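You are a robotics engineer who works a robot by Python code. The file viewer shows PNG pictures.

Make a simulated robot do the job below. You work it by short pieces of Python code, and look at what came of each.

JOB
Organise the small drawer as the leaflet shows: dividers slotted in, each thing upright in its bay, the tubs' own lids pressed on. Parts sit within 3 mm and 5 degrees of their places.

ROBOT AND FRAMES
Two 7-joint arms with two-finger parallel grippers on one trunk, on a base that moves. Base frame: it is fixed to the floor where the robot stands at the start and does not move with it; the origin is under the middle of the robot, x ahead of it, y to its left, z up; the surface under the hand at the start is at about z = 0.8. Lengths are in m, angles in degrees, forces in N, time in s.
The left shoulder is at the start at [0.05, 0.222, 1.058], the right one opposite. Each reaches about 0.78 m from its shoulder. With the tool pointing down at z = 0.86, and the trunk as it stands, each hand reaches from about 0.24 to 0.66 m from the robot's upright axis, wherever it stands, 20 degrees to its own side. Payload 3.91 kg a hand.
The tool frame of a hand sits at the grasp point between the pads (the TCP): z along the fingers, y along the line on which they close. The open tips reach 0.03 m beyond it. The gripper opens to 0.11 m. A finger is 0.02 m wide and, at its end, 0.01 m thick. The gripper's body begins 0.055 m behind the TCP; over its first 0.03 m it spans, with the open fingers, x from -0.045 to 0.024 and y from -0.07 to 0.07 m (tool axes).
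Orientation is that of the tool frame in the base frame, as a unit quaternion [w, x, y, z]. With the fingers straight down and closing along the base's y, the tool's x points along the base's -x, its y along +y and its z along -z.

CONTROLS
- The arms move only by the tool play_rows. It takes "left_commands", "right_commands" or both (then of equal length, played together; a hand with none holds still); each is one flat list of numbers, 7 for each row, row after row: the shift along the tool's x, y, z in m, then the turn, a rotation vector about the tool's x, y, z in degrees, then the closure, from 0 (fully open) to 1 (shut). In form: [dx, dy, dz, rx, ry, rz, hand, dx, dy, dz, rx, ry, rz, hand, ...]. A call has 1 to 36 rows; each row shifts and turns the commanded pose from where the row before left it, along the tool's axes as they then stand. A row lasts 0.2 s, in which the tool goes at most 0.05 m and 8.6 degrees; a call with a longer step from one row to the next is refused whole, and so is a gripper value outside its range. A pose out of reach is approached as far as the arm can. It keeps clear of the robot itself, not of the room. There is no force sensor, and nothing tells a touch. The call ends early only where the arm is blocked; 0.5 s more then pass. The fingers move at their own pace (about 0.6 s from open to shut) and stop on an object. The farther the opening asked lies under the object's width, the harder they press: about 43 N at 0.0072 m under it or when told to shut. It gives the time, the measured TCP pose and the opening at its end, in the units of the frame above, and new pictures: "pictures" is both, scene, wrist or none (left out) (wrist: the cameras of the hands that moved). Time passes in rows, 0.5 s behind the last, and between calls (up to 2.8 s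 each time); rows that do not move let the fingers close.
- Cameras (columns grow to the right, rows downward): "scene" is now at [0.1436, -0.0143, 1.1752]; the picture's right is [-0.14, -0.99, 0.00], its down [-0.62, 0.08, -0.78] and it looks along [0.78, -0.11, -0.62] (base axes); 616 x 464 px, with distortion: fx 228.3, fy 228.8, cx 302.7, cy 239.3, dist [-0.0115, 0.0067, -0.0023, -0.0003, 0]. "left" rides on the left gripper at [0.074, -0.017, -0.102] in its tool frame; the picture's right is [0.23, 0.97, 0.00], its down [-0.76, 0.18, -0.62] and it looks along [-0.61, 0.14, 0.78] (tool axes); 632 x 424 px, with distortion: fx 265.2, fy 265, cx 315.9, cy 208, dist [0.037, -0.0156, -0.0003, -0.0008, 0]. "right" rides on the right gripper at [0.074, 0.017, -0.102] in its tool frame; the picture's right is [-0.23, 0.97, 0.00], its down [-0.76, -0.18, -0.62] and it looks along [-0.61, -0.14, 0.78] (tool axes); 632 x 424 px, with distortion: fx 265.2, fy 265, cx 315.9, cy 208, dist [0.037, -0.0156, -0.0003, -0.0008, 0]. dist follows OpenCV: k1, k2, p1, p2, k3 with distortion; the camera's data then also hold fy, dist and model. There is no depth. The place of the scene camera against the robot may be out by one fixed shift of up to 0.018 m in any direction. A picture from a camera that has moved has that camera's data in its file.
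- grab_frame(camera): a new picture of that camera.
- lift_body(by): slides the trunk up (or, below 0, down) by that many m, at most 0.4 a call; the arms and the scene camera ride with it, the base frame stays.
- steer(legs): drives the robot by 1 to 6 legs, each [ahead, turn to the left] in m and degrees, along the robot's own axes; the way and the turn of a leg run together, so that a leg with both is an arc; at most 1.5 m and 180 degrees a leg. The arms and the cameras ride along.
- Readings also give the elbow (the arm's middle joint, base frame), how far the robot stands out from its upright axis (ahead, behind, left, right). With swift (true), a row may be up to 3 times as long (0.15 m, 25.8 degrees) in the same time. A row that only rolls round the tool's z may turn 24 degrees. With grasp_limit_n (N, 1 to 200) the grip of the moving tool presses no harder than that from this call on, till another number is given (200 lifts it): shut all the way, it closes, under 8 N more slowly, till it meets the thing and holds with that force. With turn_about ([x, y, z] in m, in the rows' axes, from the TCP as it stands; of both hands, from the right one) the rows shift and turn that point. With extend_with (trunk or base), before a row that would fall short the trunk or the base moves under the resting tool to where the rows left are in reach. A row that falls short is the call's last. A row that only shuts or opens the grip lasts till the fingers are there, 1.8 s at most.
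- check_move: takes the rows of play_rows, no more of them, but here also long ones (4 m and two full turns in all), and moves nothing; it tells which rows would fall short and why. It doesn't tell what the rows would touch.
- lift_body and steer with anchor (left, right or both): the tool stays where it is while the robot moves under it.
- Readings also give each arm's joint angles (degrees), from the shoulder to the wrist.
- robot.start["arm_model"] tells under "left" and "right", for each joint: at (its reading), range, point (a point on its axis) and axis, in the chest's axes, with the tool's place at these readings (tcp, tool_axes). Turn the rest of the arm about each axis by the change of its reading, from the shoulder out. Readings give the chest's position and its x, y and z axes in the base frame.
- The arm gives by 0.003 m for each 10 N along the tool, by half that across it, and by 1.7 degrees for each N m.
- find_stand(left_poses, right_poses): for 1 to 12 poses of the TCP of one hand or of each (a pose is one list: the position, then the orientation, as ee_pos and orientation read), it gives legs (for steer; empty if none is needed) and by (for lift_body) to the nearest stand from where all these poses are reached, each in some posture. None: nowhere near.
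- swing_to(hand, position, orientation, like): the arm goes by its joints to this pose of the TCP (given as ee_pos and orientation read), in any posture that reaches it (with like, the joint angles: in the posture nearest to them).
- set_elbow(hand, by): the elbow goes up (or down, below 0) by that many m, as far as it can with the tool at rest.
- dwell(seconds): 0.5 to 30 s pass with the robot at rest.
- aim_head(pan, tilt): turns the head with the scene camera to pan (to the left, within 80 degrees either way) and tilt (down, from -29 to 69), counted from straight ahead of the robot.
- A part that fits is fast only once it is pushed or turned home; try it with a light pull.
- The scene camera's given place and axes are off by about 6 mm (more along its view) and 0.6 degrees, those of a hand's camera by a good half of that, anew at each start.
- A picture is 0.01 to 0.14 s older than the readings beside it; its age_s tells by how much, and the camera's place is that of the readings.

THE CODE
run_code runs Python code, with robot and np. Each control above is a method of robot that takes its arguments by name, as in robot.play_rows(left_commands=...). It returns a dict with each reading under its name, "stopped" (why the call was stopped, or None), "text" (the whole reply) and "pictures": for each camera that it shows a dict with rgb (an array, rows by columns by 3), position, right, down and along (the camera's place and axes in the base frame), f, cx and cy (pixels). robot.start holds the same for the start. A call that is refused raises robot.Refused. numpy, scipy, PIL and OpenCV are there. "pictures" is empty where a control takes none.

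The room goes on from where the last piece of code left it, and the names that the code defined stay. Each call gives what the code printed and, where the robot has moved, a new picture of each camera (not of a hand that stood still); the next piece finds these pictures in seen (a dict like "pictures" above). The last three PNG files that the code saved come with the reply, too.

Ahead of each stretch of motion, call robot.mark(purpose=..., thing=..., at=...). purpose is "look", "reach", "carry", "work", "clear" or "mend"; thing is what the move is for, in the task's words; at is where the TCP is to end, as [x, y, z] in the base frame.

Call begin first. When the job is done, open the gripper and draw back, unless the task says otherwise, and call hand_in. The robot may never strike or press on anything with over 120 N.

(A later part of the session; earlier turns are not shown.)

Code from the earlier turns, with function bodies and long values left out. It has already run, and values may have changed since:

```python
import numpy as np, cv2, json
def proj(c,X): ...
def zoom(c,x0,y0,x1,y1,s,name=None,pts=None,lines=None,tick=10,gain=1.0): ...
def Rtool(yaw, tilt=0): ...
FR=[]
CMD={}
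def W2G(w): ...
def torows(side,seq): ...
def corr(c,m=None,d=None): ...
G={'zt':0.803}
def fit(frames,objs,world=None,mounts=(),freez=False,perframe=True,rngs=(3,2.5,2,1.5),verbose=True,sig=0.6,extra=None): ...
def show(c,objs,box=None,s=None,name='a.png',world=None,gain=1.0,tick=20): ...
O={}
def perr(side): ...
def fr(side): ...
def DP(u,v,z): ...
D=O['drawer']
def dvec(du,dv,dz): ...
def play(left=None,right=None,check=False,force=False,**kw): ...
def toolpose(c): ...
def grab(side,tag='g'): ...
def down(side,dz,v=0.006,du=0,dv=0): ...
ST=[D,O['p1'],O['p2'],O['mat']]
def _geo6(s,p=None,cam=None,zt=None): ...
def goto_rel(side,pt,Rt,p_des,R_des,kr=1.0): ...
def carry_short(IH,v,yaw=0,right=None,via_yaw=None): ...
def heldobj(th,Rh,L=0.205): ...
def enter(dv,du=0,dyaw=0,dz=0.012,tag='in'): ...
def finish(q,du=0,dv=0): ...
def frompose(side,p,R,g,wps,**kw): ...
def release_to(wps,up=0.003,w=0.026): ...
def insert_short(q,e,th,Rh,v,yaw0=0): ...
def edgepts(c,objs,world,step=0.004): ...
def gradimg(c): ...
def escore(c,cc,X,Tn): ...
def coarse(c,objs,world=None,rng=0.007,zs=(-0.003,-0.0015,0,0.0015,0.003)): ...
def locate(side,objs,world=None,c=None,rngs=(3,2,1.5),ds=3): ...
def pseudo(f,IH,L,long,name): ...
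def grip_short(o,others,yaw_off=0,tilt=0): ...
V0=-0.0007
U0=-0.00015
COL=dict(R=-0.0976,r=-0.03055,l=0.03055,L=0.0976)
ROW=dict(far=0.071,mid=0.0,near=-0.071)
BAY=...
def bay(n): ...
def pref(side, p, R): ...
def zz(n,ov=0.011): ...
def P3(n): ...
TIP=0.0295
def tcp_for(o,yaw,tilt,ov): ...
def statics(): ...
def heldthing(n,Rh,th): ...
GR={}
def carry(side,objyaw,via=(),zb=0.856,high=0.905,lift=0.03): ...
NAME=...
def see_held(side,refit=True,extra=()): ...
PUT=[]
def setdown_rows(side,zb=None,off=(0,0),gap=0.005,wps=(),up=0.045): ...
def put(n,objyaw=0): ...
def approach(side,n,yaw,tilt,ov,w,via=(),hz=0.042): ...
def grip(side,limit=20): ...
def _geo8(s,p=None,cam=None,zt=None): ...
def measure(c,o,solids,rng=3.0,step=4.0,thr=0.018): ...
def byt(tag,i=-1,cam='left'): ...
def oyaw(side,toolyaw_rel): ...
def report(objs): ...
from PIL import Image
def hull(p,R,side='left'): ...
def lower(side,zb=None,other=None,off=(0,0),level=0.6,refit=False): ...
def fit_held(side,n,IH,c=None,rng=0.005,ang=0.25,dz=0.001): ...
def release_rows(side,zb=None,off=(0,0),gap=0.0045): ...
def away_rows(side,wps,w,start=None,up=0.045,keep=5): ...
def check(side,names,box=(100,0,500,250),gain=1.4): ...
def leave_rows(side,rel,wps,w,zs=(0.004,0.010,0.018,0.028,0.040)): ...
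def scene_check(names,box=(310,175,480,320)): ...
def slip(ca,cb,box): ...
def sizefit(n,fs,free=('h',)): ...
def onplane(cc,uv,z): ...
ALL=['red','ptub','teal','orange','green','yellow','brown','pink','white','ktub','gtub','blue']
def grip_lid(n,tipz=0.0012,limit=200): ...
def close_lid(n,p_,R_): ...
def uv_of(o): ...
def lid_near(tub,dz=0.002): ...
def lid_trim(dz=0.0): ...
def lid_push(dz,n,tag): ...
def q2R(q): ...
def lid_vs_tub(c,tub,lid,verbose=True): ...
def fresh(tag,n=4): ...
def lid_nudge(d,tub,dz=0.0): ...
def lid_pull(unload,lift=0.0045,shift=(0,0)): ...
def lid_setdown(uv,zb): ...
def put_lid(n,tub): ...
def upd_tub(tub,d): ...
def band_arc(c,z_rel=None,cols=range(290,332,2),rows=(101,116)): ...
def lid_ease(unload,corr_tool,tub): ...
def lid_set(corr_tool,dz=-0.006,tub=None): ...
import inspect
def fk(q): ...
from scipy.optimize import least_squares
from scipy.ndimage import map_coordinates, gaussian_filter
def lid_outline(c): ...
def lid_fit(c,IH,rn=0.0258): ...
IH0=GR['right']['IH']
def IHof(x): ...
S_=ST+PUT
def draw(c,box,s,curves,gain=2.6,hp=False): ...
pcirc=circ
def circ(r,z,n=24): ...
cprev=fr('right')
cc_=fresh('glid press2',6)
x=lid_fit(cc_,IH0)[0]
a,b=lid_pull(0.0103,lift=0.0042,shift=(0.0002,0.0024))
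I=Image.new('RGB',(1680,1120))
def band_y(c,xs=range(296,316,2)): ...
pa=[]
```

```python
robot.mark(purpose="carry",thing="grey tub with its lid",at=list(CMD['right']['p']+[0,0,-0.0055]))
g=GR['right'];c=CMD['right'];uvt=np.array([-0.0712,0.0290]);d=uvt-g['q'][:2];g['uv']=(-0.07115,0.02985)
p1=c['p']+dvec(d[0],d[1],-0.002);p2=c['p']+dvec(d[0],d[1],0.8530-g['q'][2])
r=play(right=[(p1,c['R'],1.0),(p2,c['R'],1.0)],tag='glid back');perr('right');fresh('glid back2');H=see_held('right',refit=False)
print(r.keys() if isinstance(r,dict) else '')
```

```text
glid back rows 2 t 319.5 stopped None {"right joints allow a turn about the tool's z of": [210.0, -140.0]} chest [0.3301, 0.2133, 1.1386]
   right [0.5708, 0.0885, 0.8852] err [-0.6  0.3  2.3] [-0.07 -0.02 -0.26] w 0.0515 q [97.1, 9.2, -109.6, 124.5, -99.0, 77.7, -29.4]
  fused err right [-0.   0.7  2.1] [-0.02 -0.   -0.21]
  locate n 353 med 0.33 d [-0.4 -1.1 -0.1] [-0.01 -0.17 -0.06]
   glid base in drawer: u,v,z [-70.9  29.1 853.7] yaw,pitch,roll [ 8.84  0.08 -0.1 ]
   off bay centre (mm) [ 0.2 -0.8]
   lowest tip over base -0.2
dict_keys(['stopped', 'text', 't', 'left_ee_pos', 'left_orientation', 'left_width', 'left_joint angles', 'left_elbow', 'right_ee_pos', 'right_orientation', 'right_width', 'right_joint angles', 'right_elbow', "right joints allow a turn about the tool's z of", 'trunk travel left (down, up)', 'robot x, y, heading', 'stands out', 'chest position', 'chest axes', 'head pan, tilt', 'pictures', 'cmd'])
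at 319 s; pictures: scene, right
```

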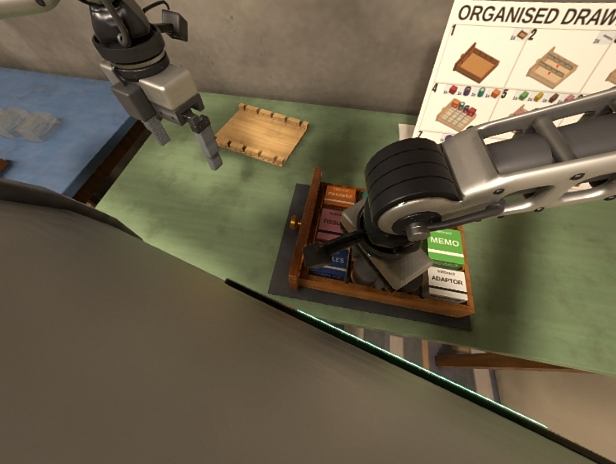

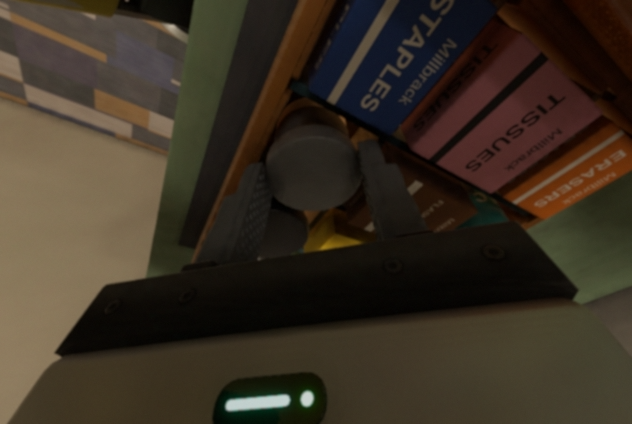

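```python
pt,Rt=toolpose(fr('right'))
def sd(o,P):
    R_,t_=o.frame(o.p);Q=(P-t_)@R_;z0=o.p.get('z0',G['zt']);zz=np.maximum(z0-Q[:,2],Q[:,2]-z0-o.p['h'])
    if o.kind=='box':
        a_,b_=o.p['a'],o.p['b'];D_=np.c_[abs(Q[:,0])-a_,abs(Q[:,1])-b_,zz]
    else: D_=np.c_[np.hypot(Q[:,0],Q[:,1])-o.p['r'],zz]
    return np.linalg.norm(np.maximum(D_,0),axis=1)+np.minimum(D_.max(1),0)
print([(o.name,o.kind,{k:round(float(v),4) for k,v in o.p.items()}) for o in PUT if o.name in('brown','klid','pink','blue')])
w=0.057
P=np.array([pt+Rt@[x,s*y,z] for s in(-1,1) for x in np.linspace(-0.01,0.01,5) for y in(w/2,w/2+0.006,w/2+0.012) for z in np.linspace(0,TIP,7)])
for o in PUT:
    if o.name!='gtub':
        try: print(o.name,round(sd(o,P).min()*1000,1),end='; ')
        except Exception as e: print(o.name,e)
print()
```

```text
[('brown', 'box', {'x': 0.6436, 'y': 0.0727, 'yaw': -12.2047, 'lx': 0.0678, 'ly': 0.0476, 'h': 0.053, 'z0': 0.8108}), ('pink', 'box', {'x': 0.658, 'y': 0.137, 'yaw': -102.3154, 'lx': 0.0602, 'ly': 0.0677, 'h': 0.0468, 'z0': 0.8108}), ('blue', 'box', {'x': 0.5884, 'y': 0.152, 'yaw': 77.6605, 'lx': 0.0595, 'ly': 0.0475, 'h': 0.0448, 'z0': 0.8108}), ('klid', 'cyl', {'x': 0.56, 'y': 0.0276, 'r': 0.0266, 'h': 0.009, 'z0': 0.8525})]
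teal 85.2; orange 'a'
green 'a'
yellow 'a'
red 'a'
ptub 109.8; brown 'a'
pink 'a'
white 'a'
ktub 10.9; blue 'a'
plid 106.4; klid 7.6; 
at 319 s; pictures: none, as the robot has not moved
```

```python
def sd(o,P):
    R_,t_=o.frame(o.p);Q=(P-t_)@R_;z0=o.p.get('z0',G['zt']);zz=np.maximum(z0-Q[:,2],Q[:,2]-z0-o.p['h'])
    D_=np.c_[abs(Q[:,0])-o.p['lx']/2,abs(Q[:,1])-o.p['ly']/2,zz] if o.kind=='box' else np.c_[np.hypot(Q[:,0],Q[:,1])-o.p['r'],zz]
    return np.linalg.norm(np.maximum(D_,0),axis=1)+np.minimum(D_.max(1),0)
print({o.name:round(sd(o,P).min()*1000,1) for o in PUT if o.name!='gtub'})
c=CMD['right'];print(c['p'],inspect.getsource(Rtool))
rel=[(c['p']+[0,0,0.0008],c['R'],W2G(0.056))]*2
for tgt,yaw in(((0.60,-0.24,0.975),-59.3),((0.58,-0.30,0.96),-59.3)):
    s=leave_rows('right',rel,[dict(p=c['p']+[0.004,-0.02,0.07]),dict(p=tgt,R=Rtool(yaw))],0.11,zs=(0.004,0.010,0.018,0.028,0.040))
    print(len(s));print(robot.check_move(right_commands=torows('right',s))['text'])
    for p_,R_,g_ in s:print((p_*1000).round(0),round(g_,2),end=' | ')
    print()
```

```text
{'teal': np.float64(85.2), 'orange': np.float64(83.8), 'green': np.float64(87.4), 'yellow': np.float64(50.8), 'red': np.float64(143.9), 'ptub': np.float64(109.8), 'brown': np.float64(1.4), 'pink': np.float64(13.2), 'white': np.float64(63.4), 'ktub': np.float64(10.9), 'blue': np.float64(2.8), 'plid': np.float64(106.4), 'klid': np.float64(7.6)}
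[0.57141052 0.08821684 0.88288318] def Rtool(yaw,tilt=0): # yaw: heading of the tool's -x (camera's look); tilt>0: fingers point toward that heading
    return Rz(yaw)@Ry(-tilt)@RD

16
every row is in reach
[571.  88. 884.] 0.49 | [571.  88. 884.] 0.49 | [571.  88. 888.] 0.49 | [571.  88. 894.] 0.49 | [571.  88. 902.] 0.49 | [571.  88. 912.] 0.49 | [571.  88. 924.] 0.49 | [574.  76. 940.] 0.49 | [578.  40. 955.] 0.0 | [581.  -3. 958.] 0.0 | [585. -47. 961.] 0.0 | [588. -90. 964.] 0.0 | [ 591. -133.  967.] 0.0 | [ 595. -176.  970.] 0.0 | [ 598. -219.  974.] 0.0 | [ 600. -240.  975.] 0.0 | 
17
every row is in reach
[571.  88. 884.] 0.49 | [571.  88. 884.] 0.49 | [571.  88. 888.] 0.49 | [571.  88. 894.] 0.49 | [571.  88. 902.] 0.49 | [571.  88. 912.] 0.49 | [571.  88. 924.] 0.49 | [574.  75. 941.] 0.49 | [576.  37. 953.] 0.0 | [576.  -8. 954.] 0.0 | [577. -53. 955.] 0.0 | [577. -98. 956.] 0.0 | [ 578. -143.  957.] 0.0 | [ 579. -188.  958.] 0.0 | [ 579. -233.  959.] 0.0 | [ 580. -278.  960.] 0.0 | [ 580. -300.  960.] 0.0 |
at 319 s; pictures: scene
```

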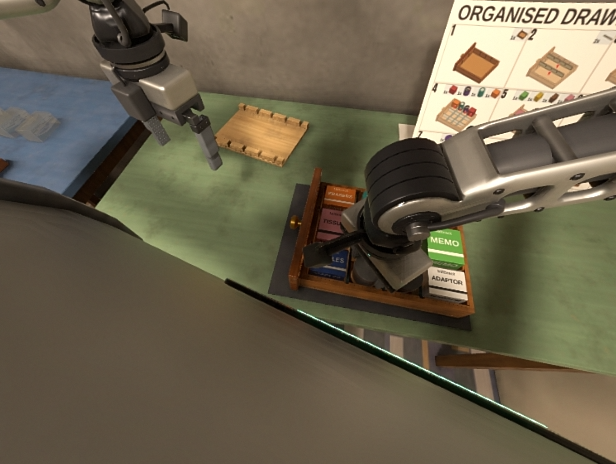

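```python
c=CMD['right'];tgt=(0.60,-0.24,0.975)
robot.mark(purpose="clear",thing=NAME['glid'],at=list(tgt))
rel=[(c['p']+[0,0,0.0008],c['R'],W2G(0.0557))]*2
s=leave_rows('right',rel,[dict(p=c['p']+[0.004,-0.02,0.07]),dict(p=tgt,R=Rtool(-59.3))],0.11,zs=(0.004,0.010,0.018,0.028,0.040))
r=play(right=s,tag='final clear')
put_lid('glid','gtub');BAY['glid']=BAY['gtub']
scene_check([n for n in ALL if n not in('ptub','ktub','gtub')]+['plid','klid','glid'])
```

```text
final clear rows 16 t 323.5 stopped None {"right joints allow a turn about the tool's z of": [280.0, -60.0]} chest [0.3287, 0.2141, 1.1361]
   right [0.6, -0.2393, 0.9736] err [ 0.   0.7 -1.4] [ 0.17  0.3  -0.03] w 0.1101 q [107.4, 60.5, -106.8, 103.4, -82.0, 86.7, -104.2]
  locate n 493 med 0.19 d [-0.2 -0.4  0.5] [0.02 0.02 0.02]
   red off [ 1.9 -0.1] yaw 0.18
   teal off [-0.1  1.7] yaw 
   orange off [ 0.5 -0.3] yaw -0.09
   green off [-0.7 -0.3] yaw 0.56
   yellow off [-0.6  0.7] yaw 0.42
   brown off [0.3 1.4] yaw 0.85
   pink off [ 0.7 -1.6] yaw 0.26
   white off [ 0.2 -0.9] yaw 0.51
   blue off [ 0.3 -0.6] yaw 0.37
   plid off [-0.2  1. ] yaw 
   klid off [-1.2 -0.4] yaw 
   glid off [ 0.  -2.1] yaw
at 323 s; pictures: scene, right, b.png
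```

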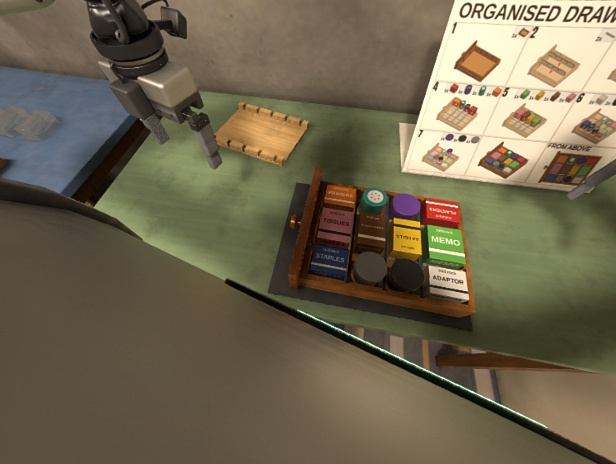

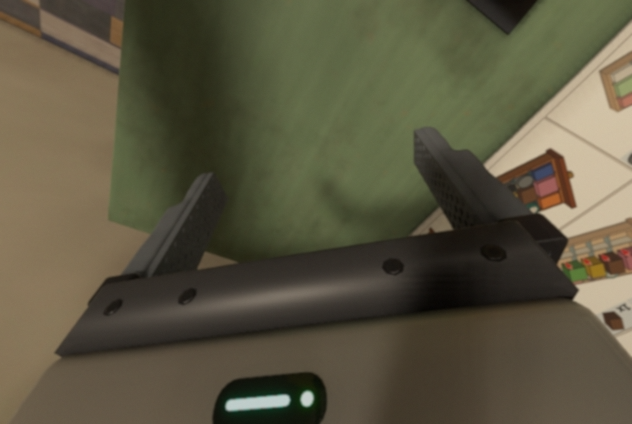

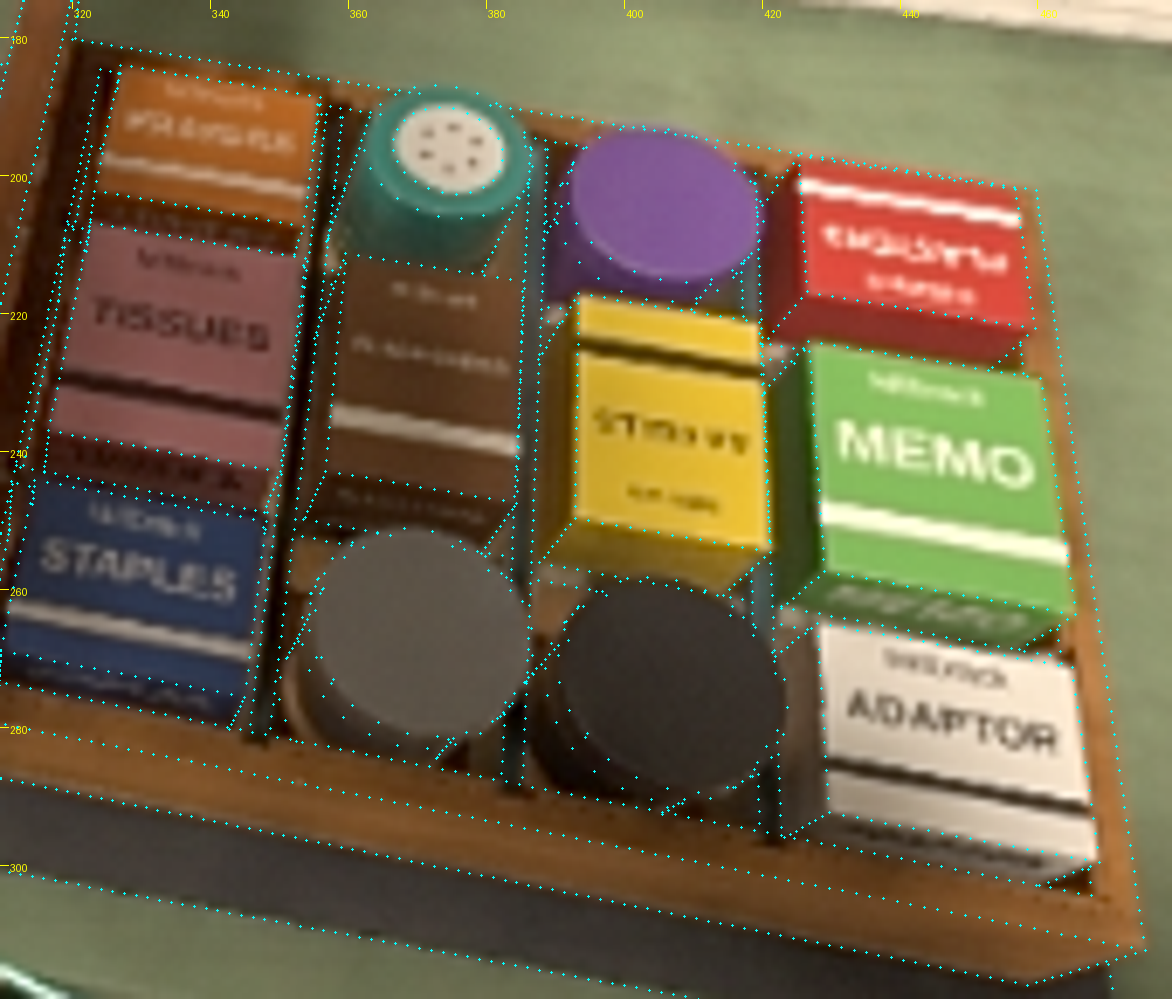

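```python
print(BAY)
for o in ST: print(o.name,o.kind,{k:round(float(v),4) for k,v in o.p.items()})
fs=[grab('scene','final s') for _ in range(12)];cs=fs[-1];cs['rgb']=np.mean([f['rgb'].astype(float) for f in fs],0).round().astype(np.uint8);cs['d']=np.zeros(6);cs['world']=ST+PUT
locate('left',ST,ST+PUT,c=cs)
os_=[O[n] for n in [n for n in ALL if n not in('ptub','ktub','gtub')]+['plid','klid','glid']];sv=[dict(o.p) for o in os_]
fit([cs],os_,perframe=False,rngs=(2,1.5,1.2),verbose=False);report(os_)
show(cs,[O['glid'],O['klid']]+ST,box=(335,235,435,305),s=14,name='a.png',world=ST+PUT,gain=1.8)
zoom(cs,335,235,435,305,14,gain=1.8).save('b.png')
for o,p in zip(os_,sv):o.p.update(p)
```

```text
{'red': ('far', 'R'), 'ptub': ('far', 'r'), 'teal': ('far', 'l'), 'orange': ('far', 'L'), 'green': ('mid', 'R'), 'yellow': ('mid', 'r'), 'brown': ('mid', 'l'), 'pink': ('mid', 'L'), 'white': ('near', 'R'), 'ktub': ('near', 'r'), 'gtub': ('near', 'l'), 'blue': ('near', 'L'), 'plid': ('far', 'r'), 'klid': ('near', 'r'), 'glid': ('near', 'l')}
drawer drawer {'x': 0.6372, 'y': 0.0421, 'yaw': -12.3395, 'b': 0.0996, 'a': 0.1326, 'w': 0.0104, 'zr': 0.8469, 'zf': 0.8105, 'fw': 0.1192, 'f0': 0.0106, 'f1': 0.0241, 'fz': 0.8758, 'pl': 0.0405, 'ps': 0.0613, 'sw': 0.0058, 'ou': 0.0002, 'ov': 0.0001}
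p1 div {'u': 0.0401, 'v': -0.0006, 'yaw': 90.0, 'L': 0.27, 't': 0.005, 'h': 0.031, 'zt': 0.8432, 'pit': 0.061, 'mo': 0.0095}
p2 div {'u': -0.0404, 'v': -0.0006, 'yaw': 90.0, 'L': 0.27, 't': 0.005, 'h': 0.031, 'zt': 0.8432, 'pit': 0.061, 'mo': 0.0095}
mat mat {'x': 0.6445, 'y': 0.0601, 'yaw': -11.0664, 'lx': 0.2705, 'ly': 0.3608}
s1 div {'u': 0.0, 'v': -0.0617, 'yaw': 0.0, 'L': 0.205, 't': 0.005, 'h': 0.031, 'zt': 0.8432}
s2 div {'u': 0.0, 'v': -0.0009, 'yaw': 0.0, 'L': 0.205, 't': 0.005, 'h': 0.031, 'zt': 0.8432}
s3 div {'u': 0.0, 'v': 0.0604, 'yaw': 0.0, 'L': 0.205, 't': 0.005, 'h': 0.031, 'zt': 0.8432}
  locate n 497 med 0.19 d [-0.2 -0.4  0.5] [0.03 0.02 0.01]
   red off [ 1.9 -0.1] yaw 0.18
   teal off [-0.2  1.7] yaw 
   orange off [ 0.4 -0.2] yaw -0.14
   green off [-0.7 -0.3] yaw 0.59
   yellow off [-0.6  0.7] yaw 0.4
   brown off [0.3 1.3] yaw 0.66
   pink off [ 0.7 -1.6] yaw 0.28
   white off [ 0.2 -1. ] yaw 0.5
   blue off [ 0.3 -0.5] yaw 0.4
   plid off [-0.1  1. ] yaw 
   klid off [-1.1 -0.3] yaw 
   glid off [ 0.1 -2.1] yaw 
at 323 s; pictures: a.png, b.png
```

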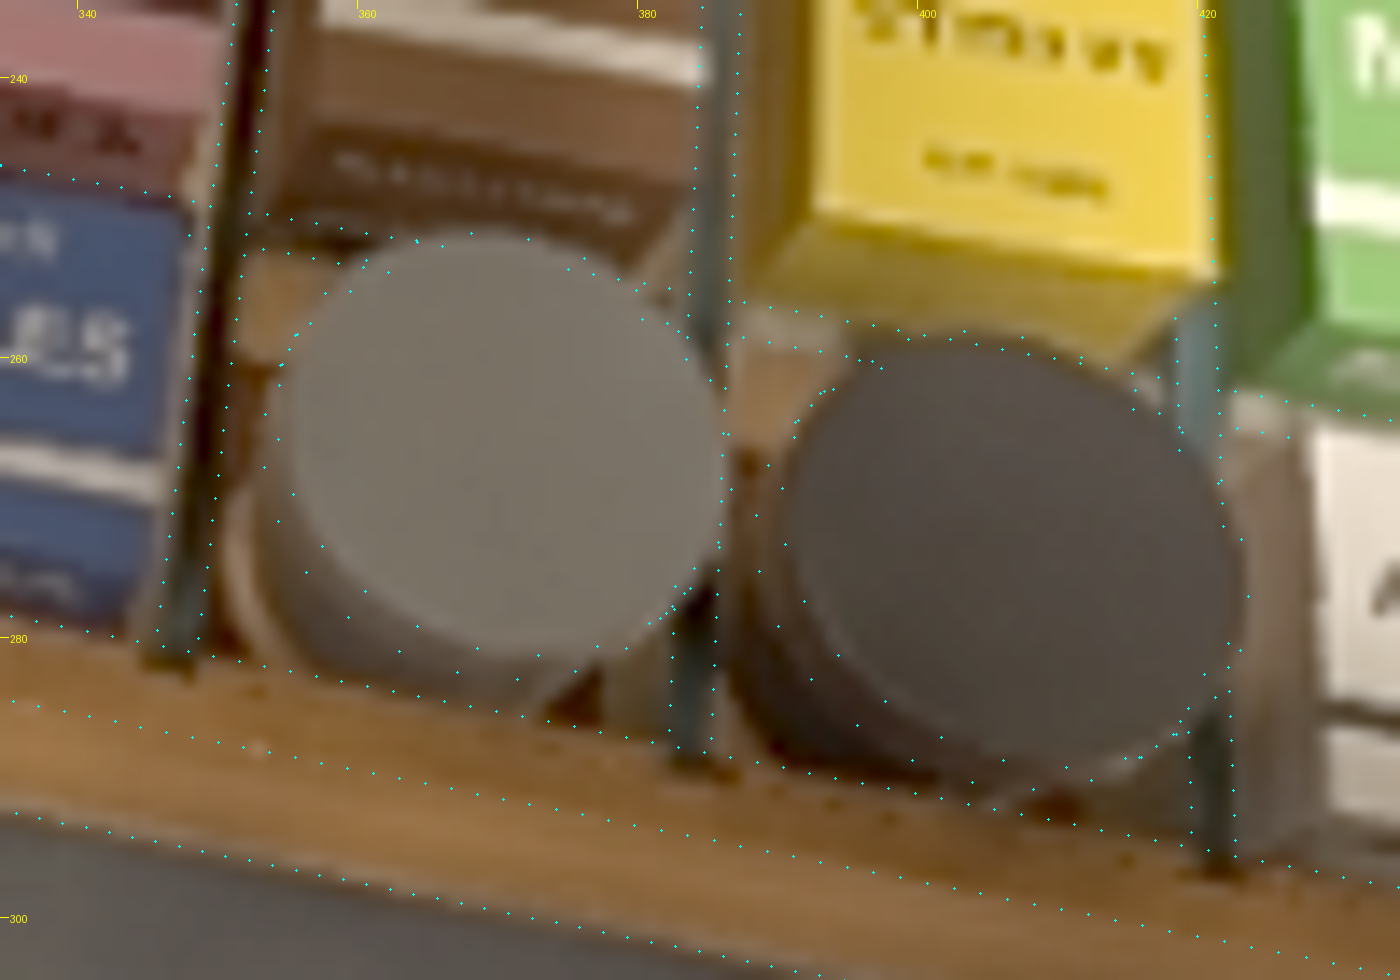

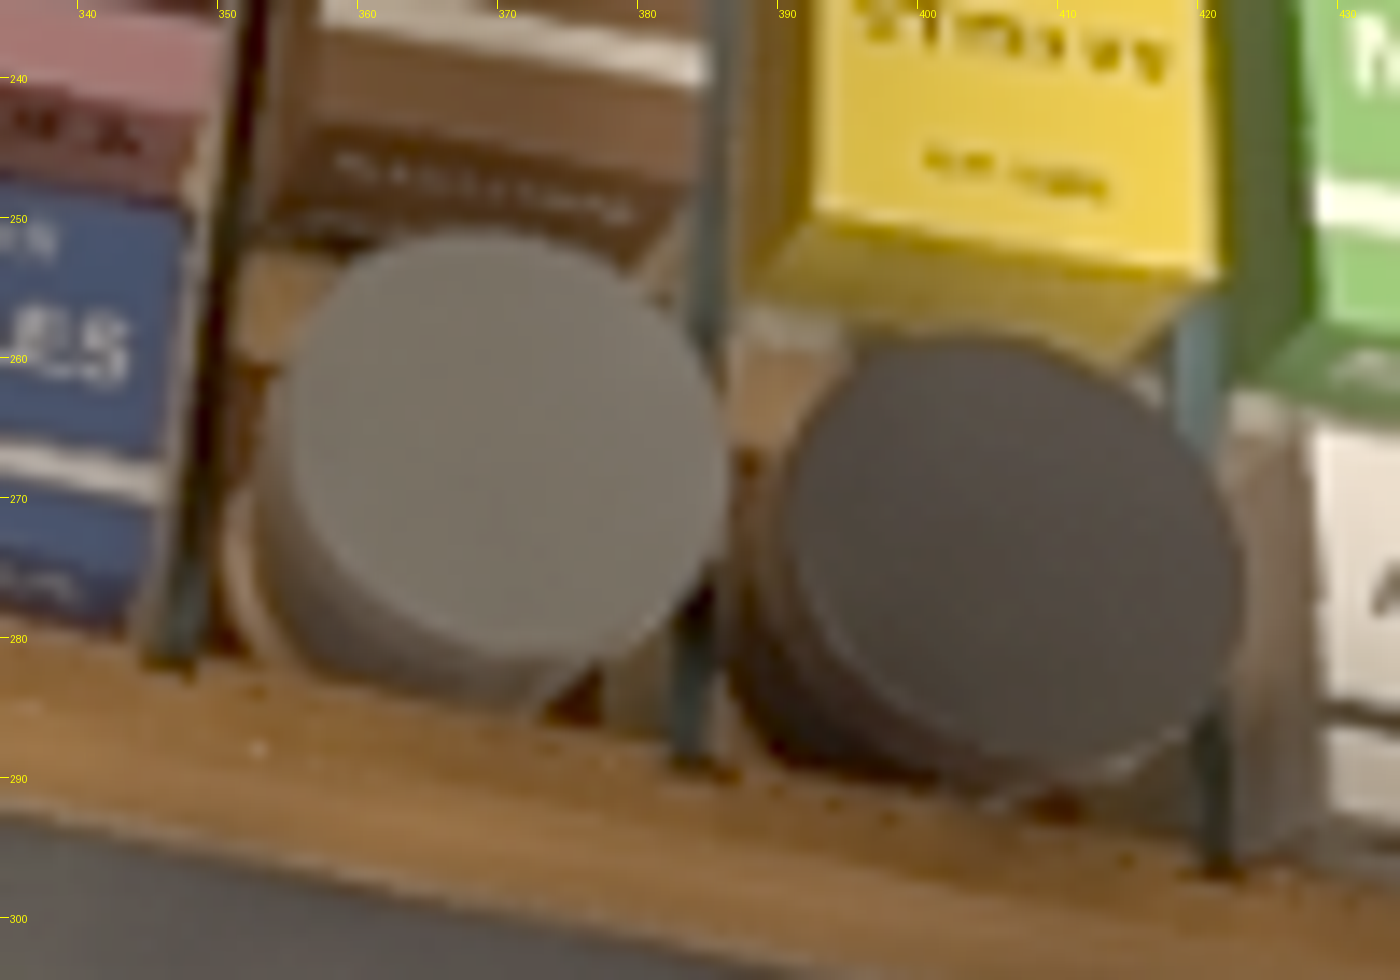

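```python
cc=corr(cs);Rd,td=D.frame(D.p);print('cam in drawer',(Rd.T@(cc['position']-td)*1000).round(0),'U0,V0',U0,V0,COL,ROW)
def unp(c,uv,z):
    f=lambda xy:proj(c,np.array([[xy[0],xy[1],z]]))[0]-uv
    s=least_squares(f,[0.6,0.05],x_scale=0.001);return (Rd.T@(np.r_[s.x,z]-td))[:2]*1000
gr=gaussian_filter(cs['rgb'].astype(float),(0.4,0.4,0))
# slot notch centres along the near wall top and divider centres
for v0 in(60.4,-0.9,-61.7):
    out=[]
    for u,z in((-100.8,846.9),(-101.6,846.9),(-96,843.2),(-92,843.2),(-25,843.2),(0,843.2),(25,843.2)):
        vs=v0+np.arange(-7,7.01,0.1);Pw=np.array([td+Rd@np.array([u,v,0])/1000 for v in vs]);Pw[:,2]=z/1000;uv=proj(cc,Pw)
        val=map_coordinates(gr[...,0],[uv[:,1],uv[:,0]],order=3);k=np.argmin(val);thr=(val[k]+min(val[:k+1].max(),val[k:].max()))/2;m=val<thr;i=j=k
        while i>0 and m[i-1]:i-=1
        while j<len(m)-1 and m[j+1]:j+=1
        out.append((u,round((vs[i]+vs[j])/2,1),round(vs[j]-vs[i],1)))
    print(v0,[(a_,float(b_),float(c_)) for a_,b_,c_ in out])
# lid top outlines
for n,z in(('glid',0.8625),('klid',0.8625),('plid',0.8625)):
    o=O[n];pts=[]
    for a_ in np.radians(np.arange(0,360,7.5)):
        rs=np.arange(0.0225,0.031,0.0001);Pw=np.c_[o.p['x']+rs*np.cos(a_),o.p['y']+rs*np.sin(a_),np.full_like(rs,z)];uv=proj(cc,Pw)
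        val=np.stack([map_coordinates(gr[...,k],[uv[:,1],uv[:,0]],order=3) for k in range(3)],1);dv=np.linalg.norm(np.gradient(val,axis=0),axis=1);k=np.argmax(dv)
        if 2<k<len(rs)-3 and dv[k]>0.25: pts.append((Rd.T@(Pw[k]-td))[:2]*1000)
    pts=np.array(pts);s=least_squares(lambda x:np.hypot(*(pts-x[:2]).T)-x[2],np.r_[pts.mean(0),26.5],loss='cauchy',f_scale=0.3)
    print(n,s.x.round(2),'off',(s.x[:2]-np.array(bay(n))*1000).round(2),len(pts),np.median(abs(s.fun)).round(2))
cl=grab('left','final l');Image.fromarray(cl['rgb']).resize((1264,848),Image.LANCZOS).save('a.png')
```

```text
cam in drawer [-233.  108. 1215.] U0,V0 -0.00015 -0.0007 {'R': -0.0976, 'r': -0.03055, 'l': 0.03055, 'L': 0.0976} {'far': 0.071, 'mid': 0.0, 'near': -0.071}
60.4 [(-100.8, 61.2, 6.1), (-101.6, 61.4, 6.4), (-96, 56.0, 4.3), (-92, 58.9, 7.3), (-25, 60.0, 3.1), (0, 59.9, 3.8), (25, 59.9, 3.3)]
-0.9 [(-100.8, -0.5, 6.5), (-101.6, -1.0, 8.2), (-96, 0.4, 4.9), (-92, -7.9, 0.0), (-25, -0.8, 2.7), (0, -1.5, 3.1), (25, -1.1, 4.0)]
-61.7 [(-100.8, -60.8, 5.3), (-101.6, -60.6, 5.4), (-96, -61.6, 3.5), (-92, -62.0, 3.2), (-25, -68.1, 0.8), (0, -68.7, 0.0), (25, -68.7, 0.0)]
glid [-71.32  27.71  26.71] off [-0.17 -2.14] 46 0.27
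klid [-72.52 -31.2   26.55] off [-1.37  0.05] 46 0.23
plid [ 70.41 -30.12  26.45] off [-0.44  1.13] 48 0.35
at 323 s; pictures: a.png
```

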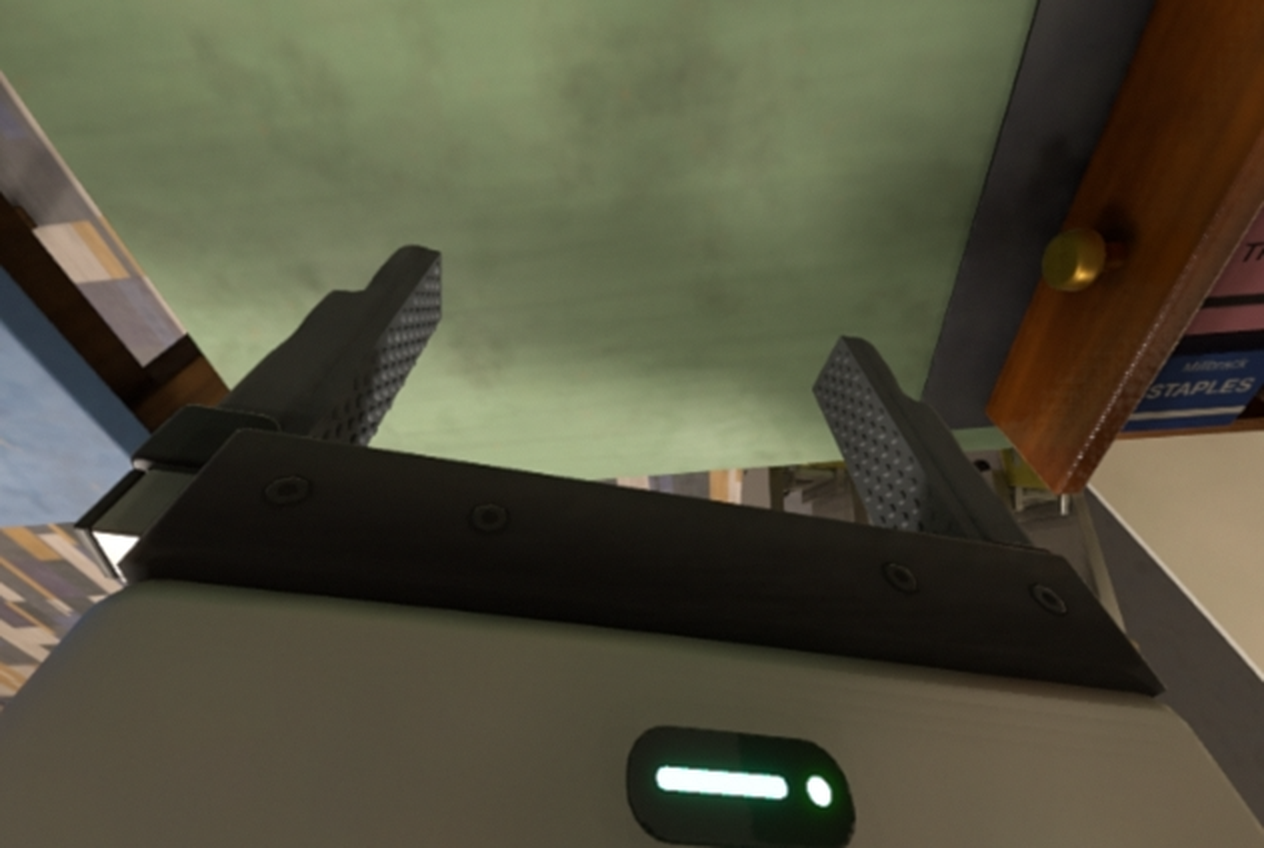

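```python
sb=[f for f in FR if f['cam']=='scene' and f['tag']=='glid back'][-1]
I=Image.new('RGB',(1680,900));
for i,c in enumerate((sb,cs)):
    c['d']=np.zeros(6);c['world']=ST+PUT;locate('left',ST,ST+PUT,c=c)
    o=O['glid'];ctr=np.array([o.p['x'],o.p['y'],0]);q=DP(-0.0709,0.0291,0)
    I.paste(draw(c,(335,240,395,300),14,[(pcirc(c,np.r_[q[:2],0],0.0266,0.8625,n=60),(0,255,255)),(pcirc(c,np.r_[q[:2],0],0.0233,0.825,n=60),(255,0,0))],gain=2.0),(840*i,0))
I.save('a.png')
ch=[f for f in FR if f['cam']=='right' and f['tag']=='glid back2'][-1]
show(ch,ST+[O['glid']],box=(225,55,425,235),s=6,name='b.png',world=ST+PUT,gain=2.4)
```

```text
locate n 289 med 0.17 d [-0.2 -0.4  0.5] [0.02 0.02 0.02]
  locate n 497 med 0.19 d [-0.2 -0.4  0.5] [0.03 0.02 0.01]
at 323 s; pictures: a.png, b.png
```

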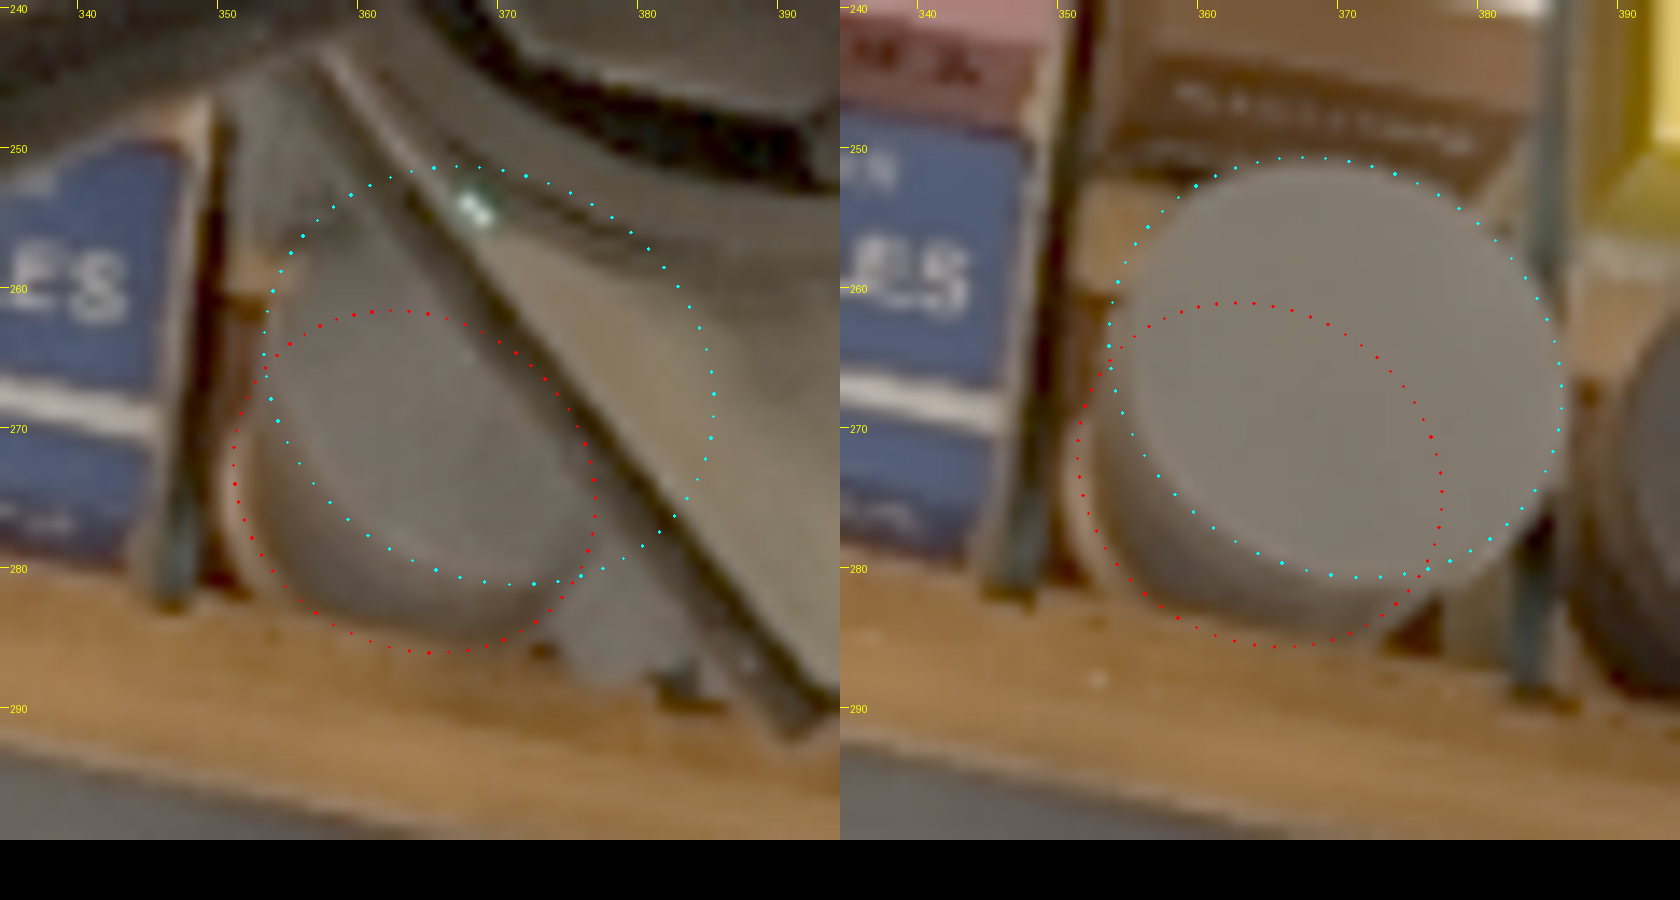

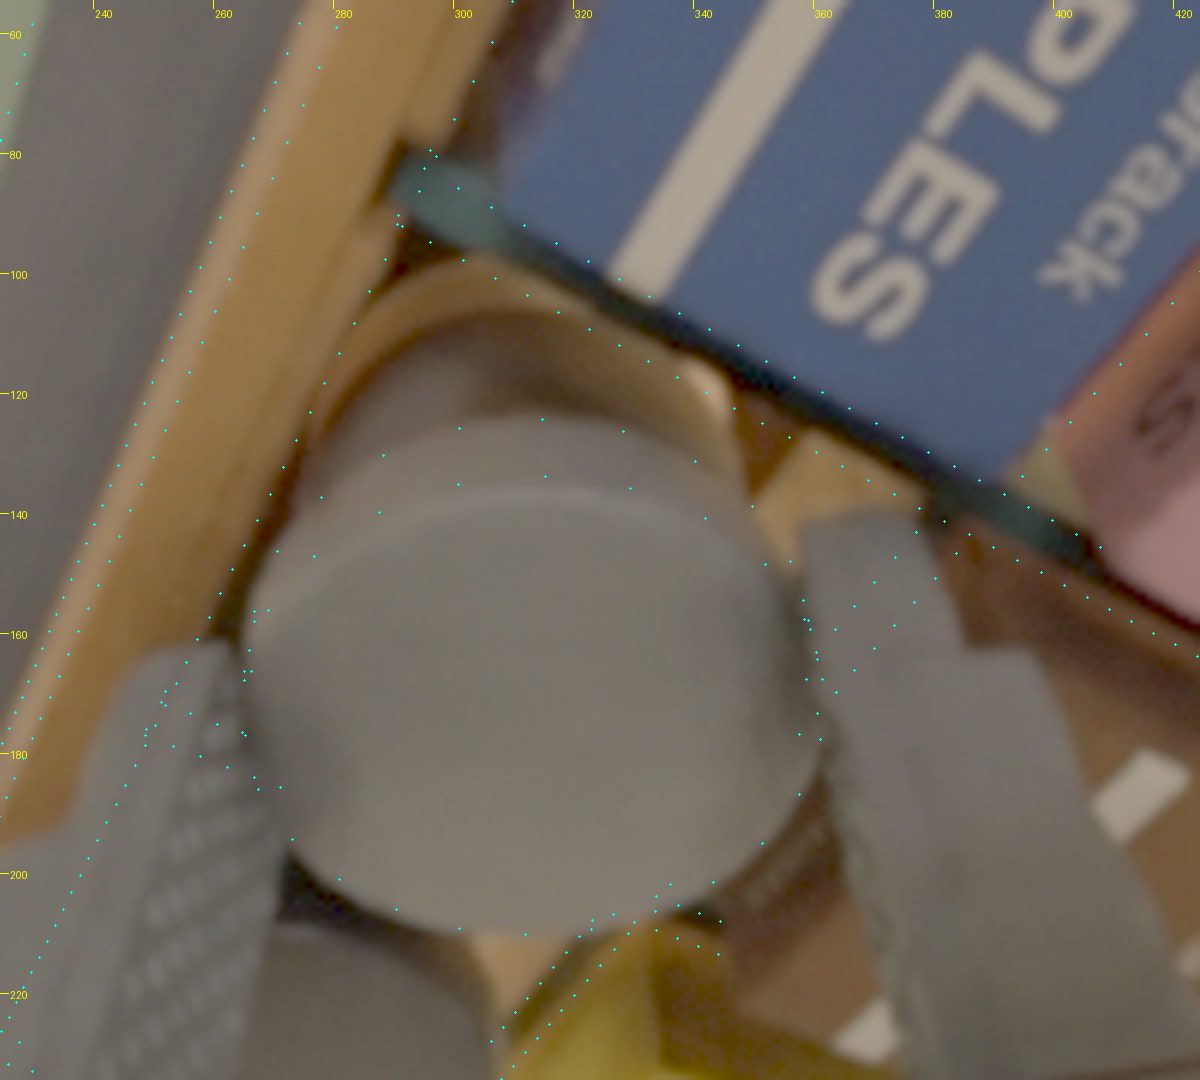

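```python
I=Image.new('RGB',(1700,1300),(255,255,255))
I.paste(zoom(cs,405,10,616,200,4.4),(0,0));I.paste(zoom(cs,280,160,485,330,3.7,gain=1.3),(935,0))
cr=fresh('final r',6);I.paste(zoom(cr,470,130,632,300,2.7,gain=1.3),(0,840))
I.save('a.png')
print(sorted({f['tag'] for f in FR if f['cam']=='scene'})[:200])
rd_=cr['rd'];print(rd_['left_width'],rd_['right_width'],rd_['left_ee_pos'],rd_['right_ee_pos'])
```

```text
['blue grip', 'blue hover', 'blue low', 'blue over', 'blue trim', 'brown grip', 'brown hover', 'brown low', 'brown over', 'down', 'final clear', 'glid back', 'glid down', 'glid eased', 'glid grip', 'glid hover', 'glid near', 'glid nudge', 'glid over', 'glid press', 'glid pull', 'glid set', 'green grip', 'green hover', 'green low', 'green over', 'gtub grip', 'gtub hover', 'gtub low', 'gtub over', 'head1', 'in', 'klid back', 'klid down', 'klid eased', 'klid grip', 'klid hover', 'klid near', 'klid over', 'klid press', 'klid pull', 'klid set', 'ktub grip', 'ktub hover', 'ktub low', 'ktub over', 'ld1 above', 'ld1 down', 'ld1 grip', 'ld1 hover', 'ld1 in1', 'ld1 in2', 'ld1 in3', 'ld1 press', 'ld1 pull', 'ld1 way', 'ld2 above', 'ld2 down', 'ld2 grip', 'ld2 grip2', 'ld2 hover', 'ld2 in', 'ld2 trim', 'left parked', 'mid', 'orange grip', 'orange hover', 'orange low', 'orange over', 'pink grip', 'pink low', 'pink over', 'plid back', 'plid down', 'plid eased', 'plid grip', 'plid hover', 'plid near', 'plid nudge', 'plid over', 'plid press', 'plid press2', 'plid pull', 'plid set', 'plid set2', 'plid trim', 'press', 'ptub above', 'ptub grip', 'ptub hover2', 'ptub low', 'ptub shift', 'rack1', 'red above', 'red grip', 'red hover', 'red left', 'red low', 'red near', 'red shift', 'right wait', 'sd above', 'sd1 grip', 'sd1 hover', 'sd1 trim', 'sd2 grip', 'sd2 hover', 'sd3 grip',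 'sd3 hover', 'stand', 'start', 'teal above', 'teal grip', 'teal hover', 'teal low', 'trim', 'up1', 'white grip', 'white hover', 'white low', 'white over', 'yellow grip', 'yellow hover', 'yellow hover2', 'yellow low', 'yellow near', 'yellow over', 'yellow released', 'yellow shift', 'yellow trim']
0.1099 0.1101 [0.7533, 0.3907, 0.9707] [0.6, -0.2393, 0.9736]
at 323 s; pictures: a.png
```

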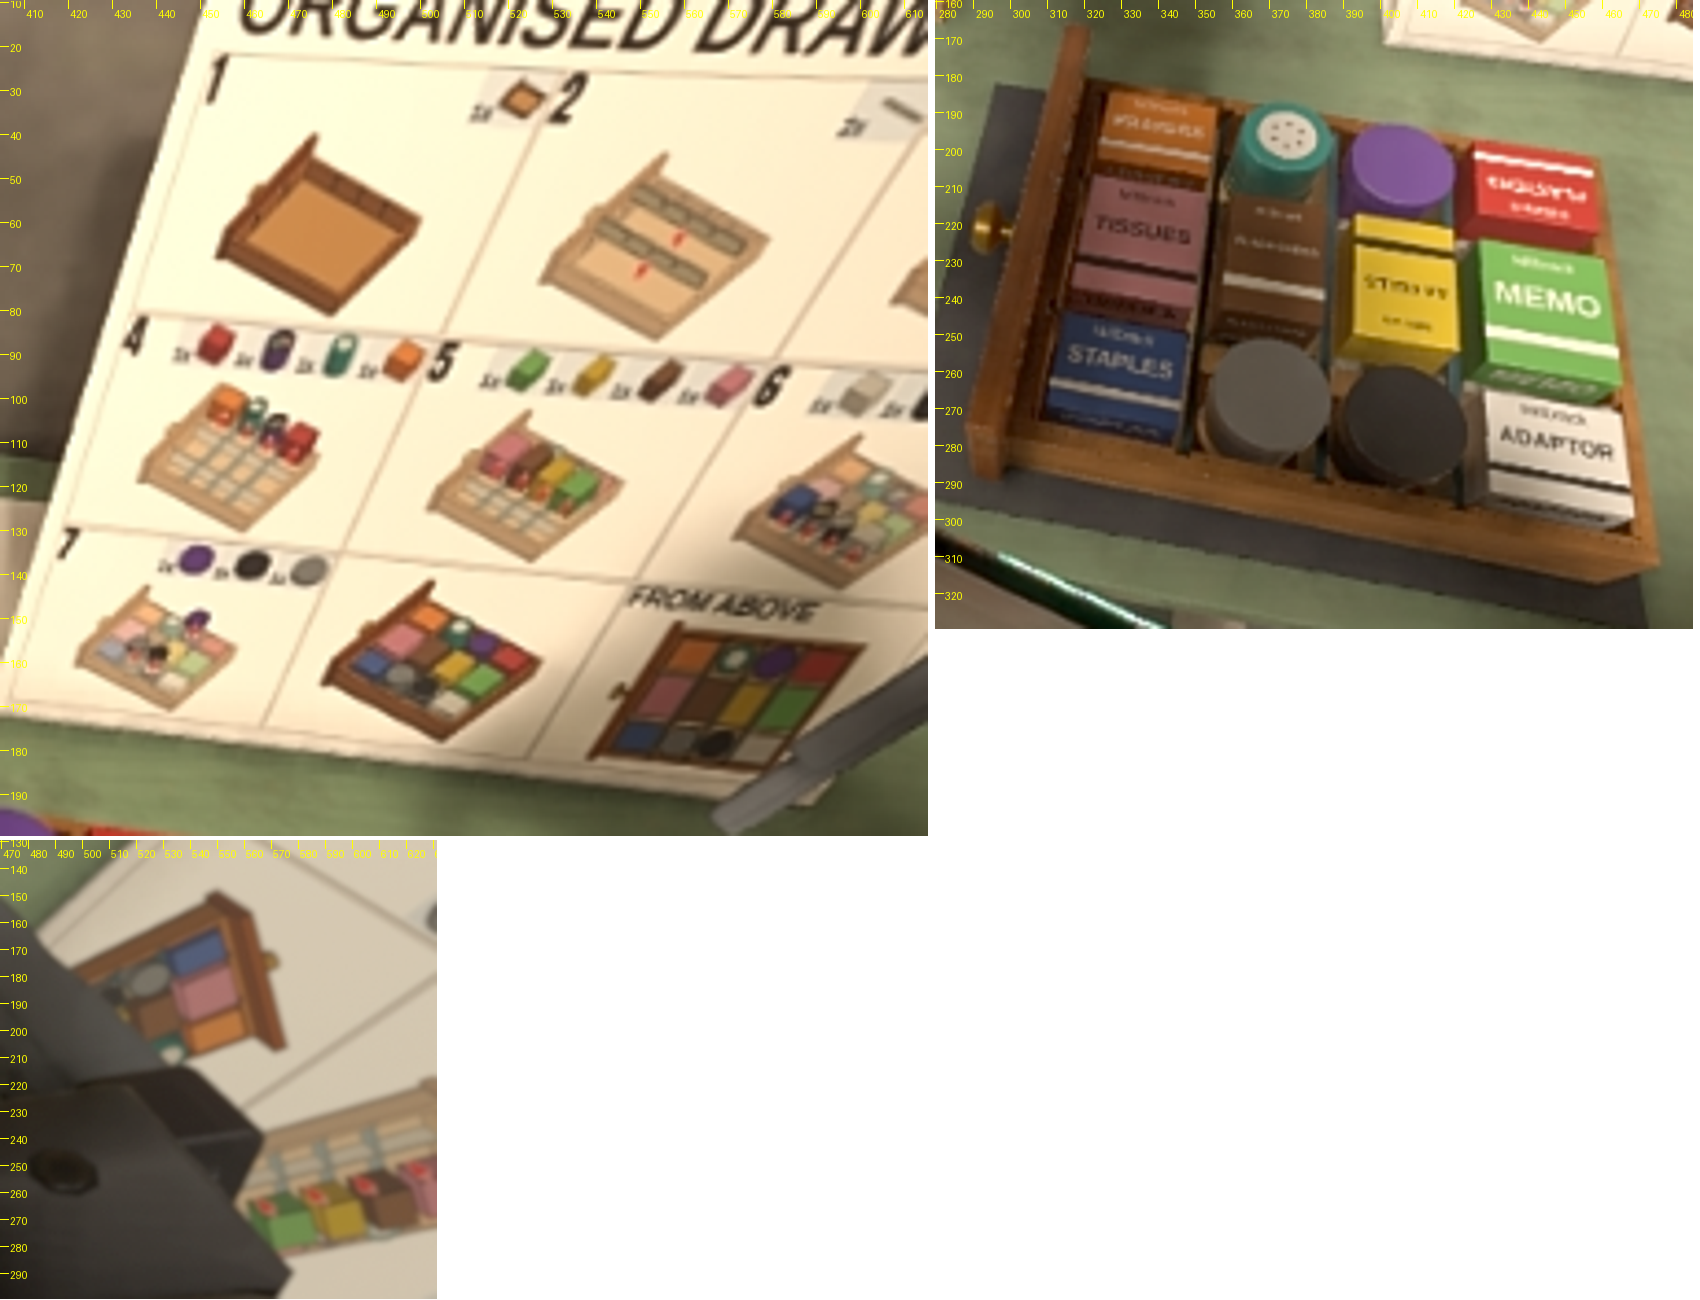

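Request:
hand_in()

```text
Handed in.
```

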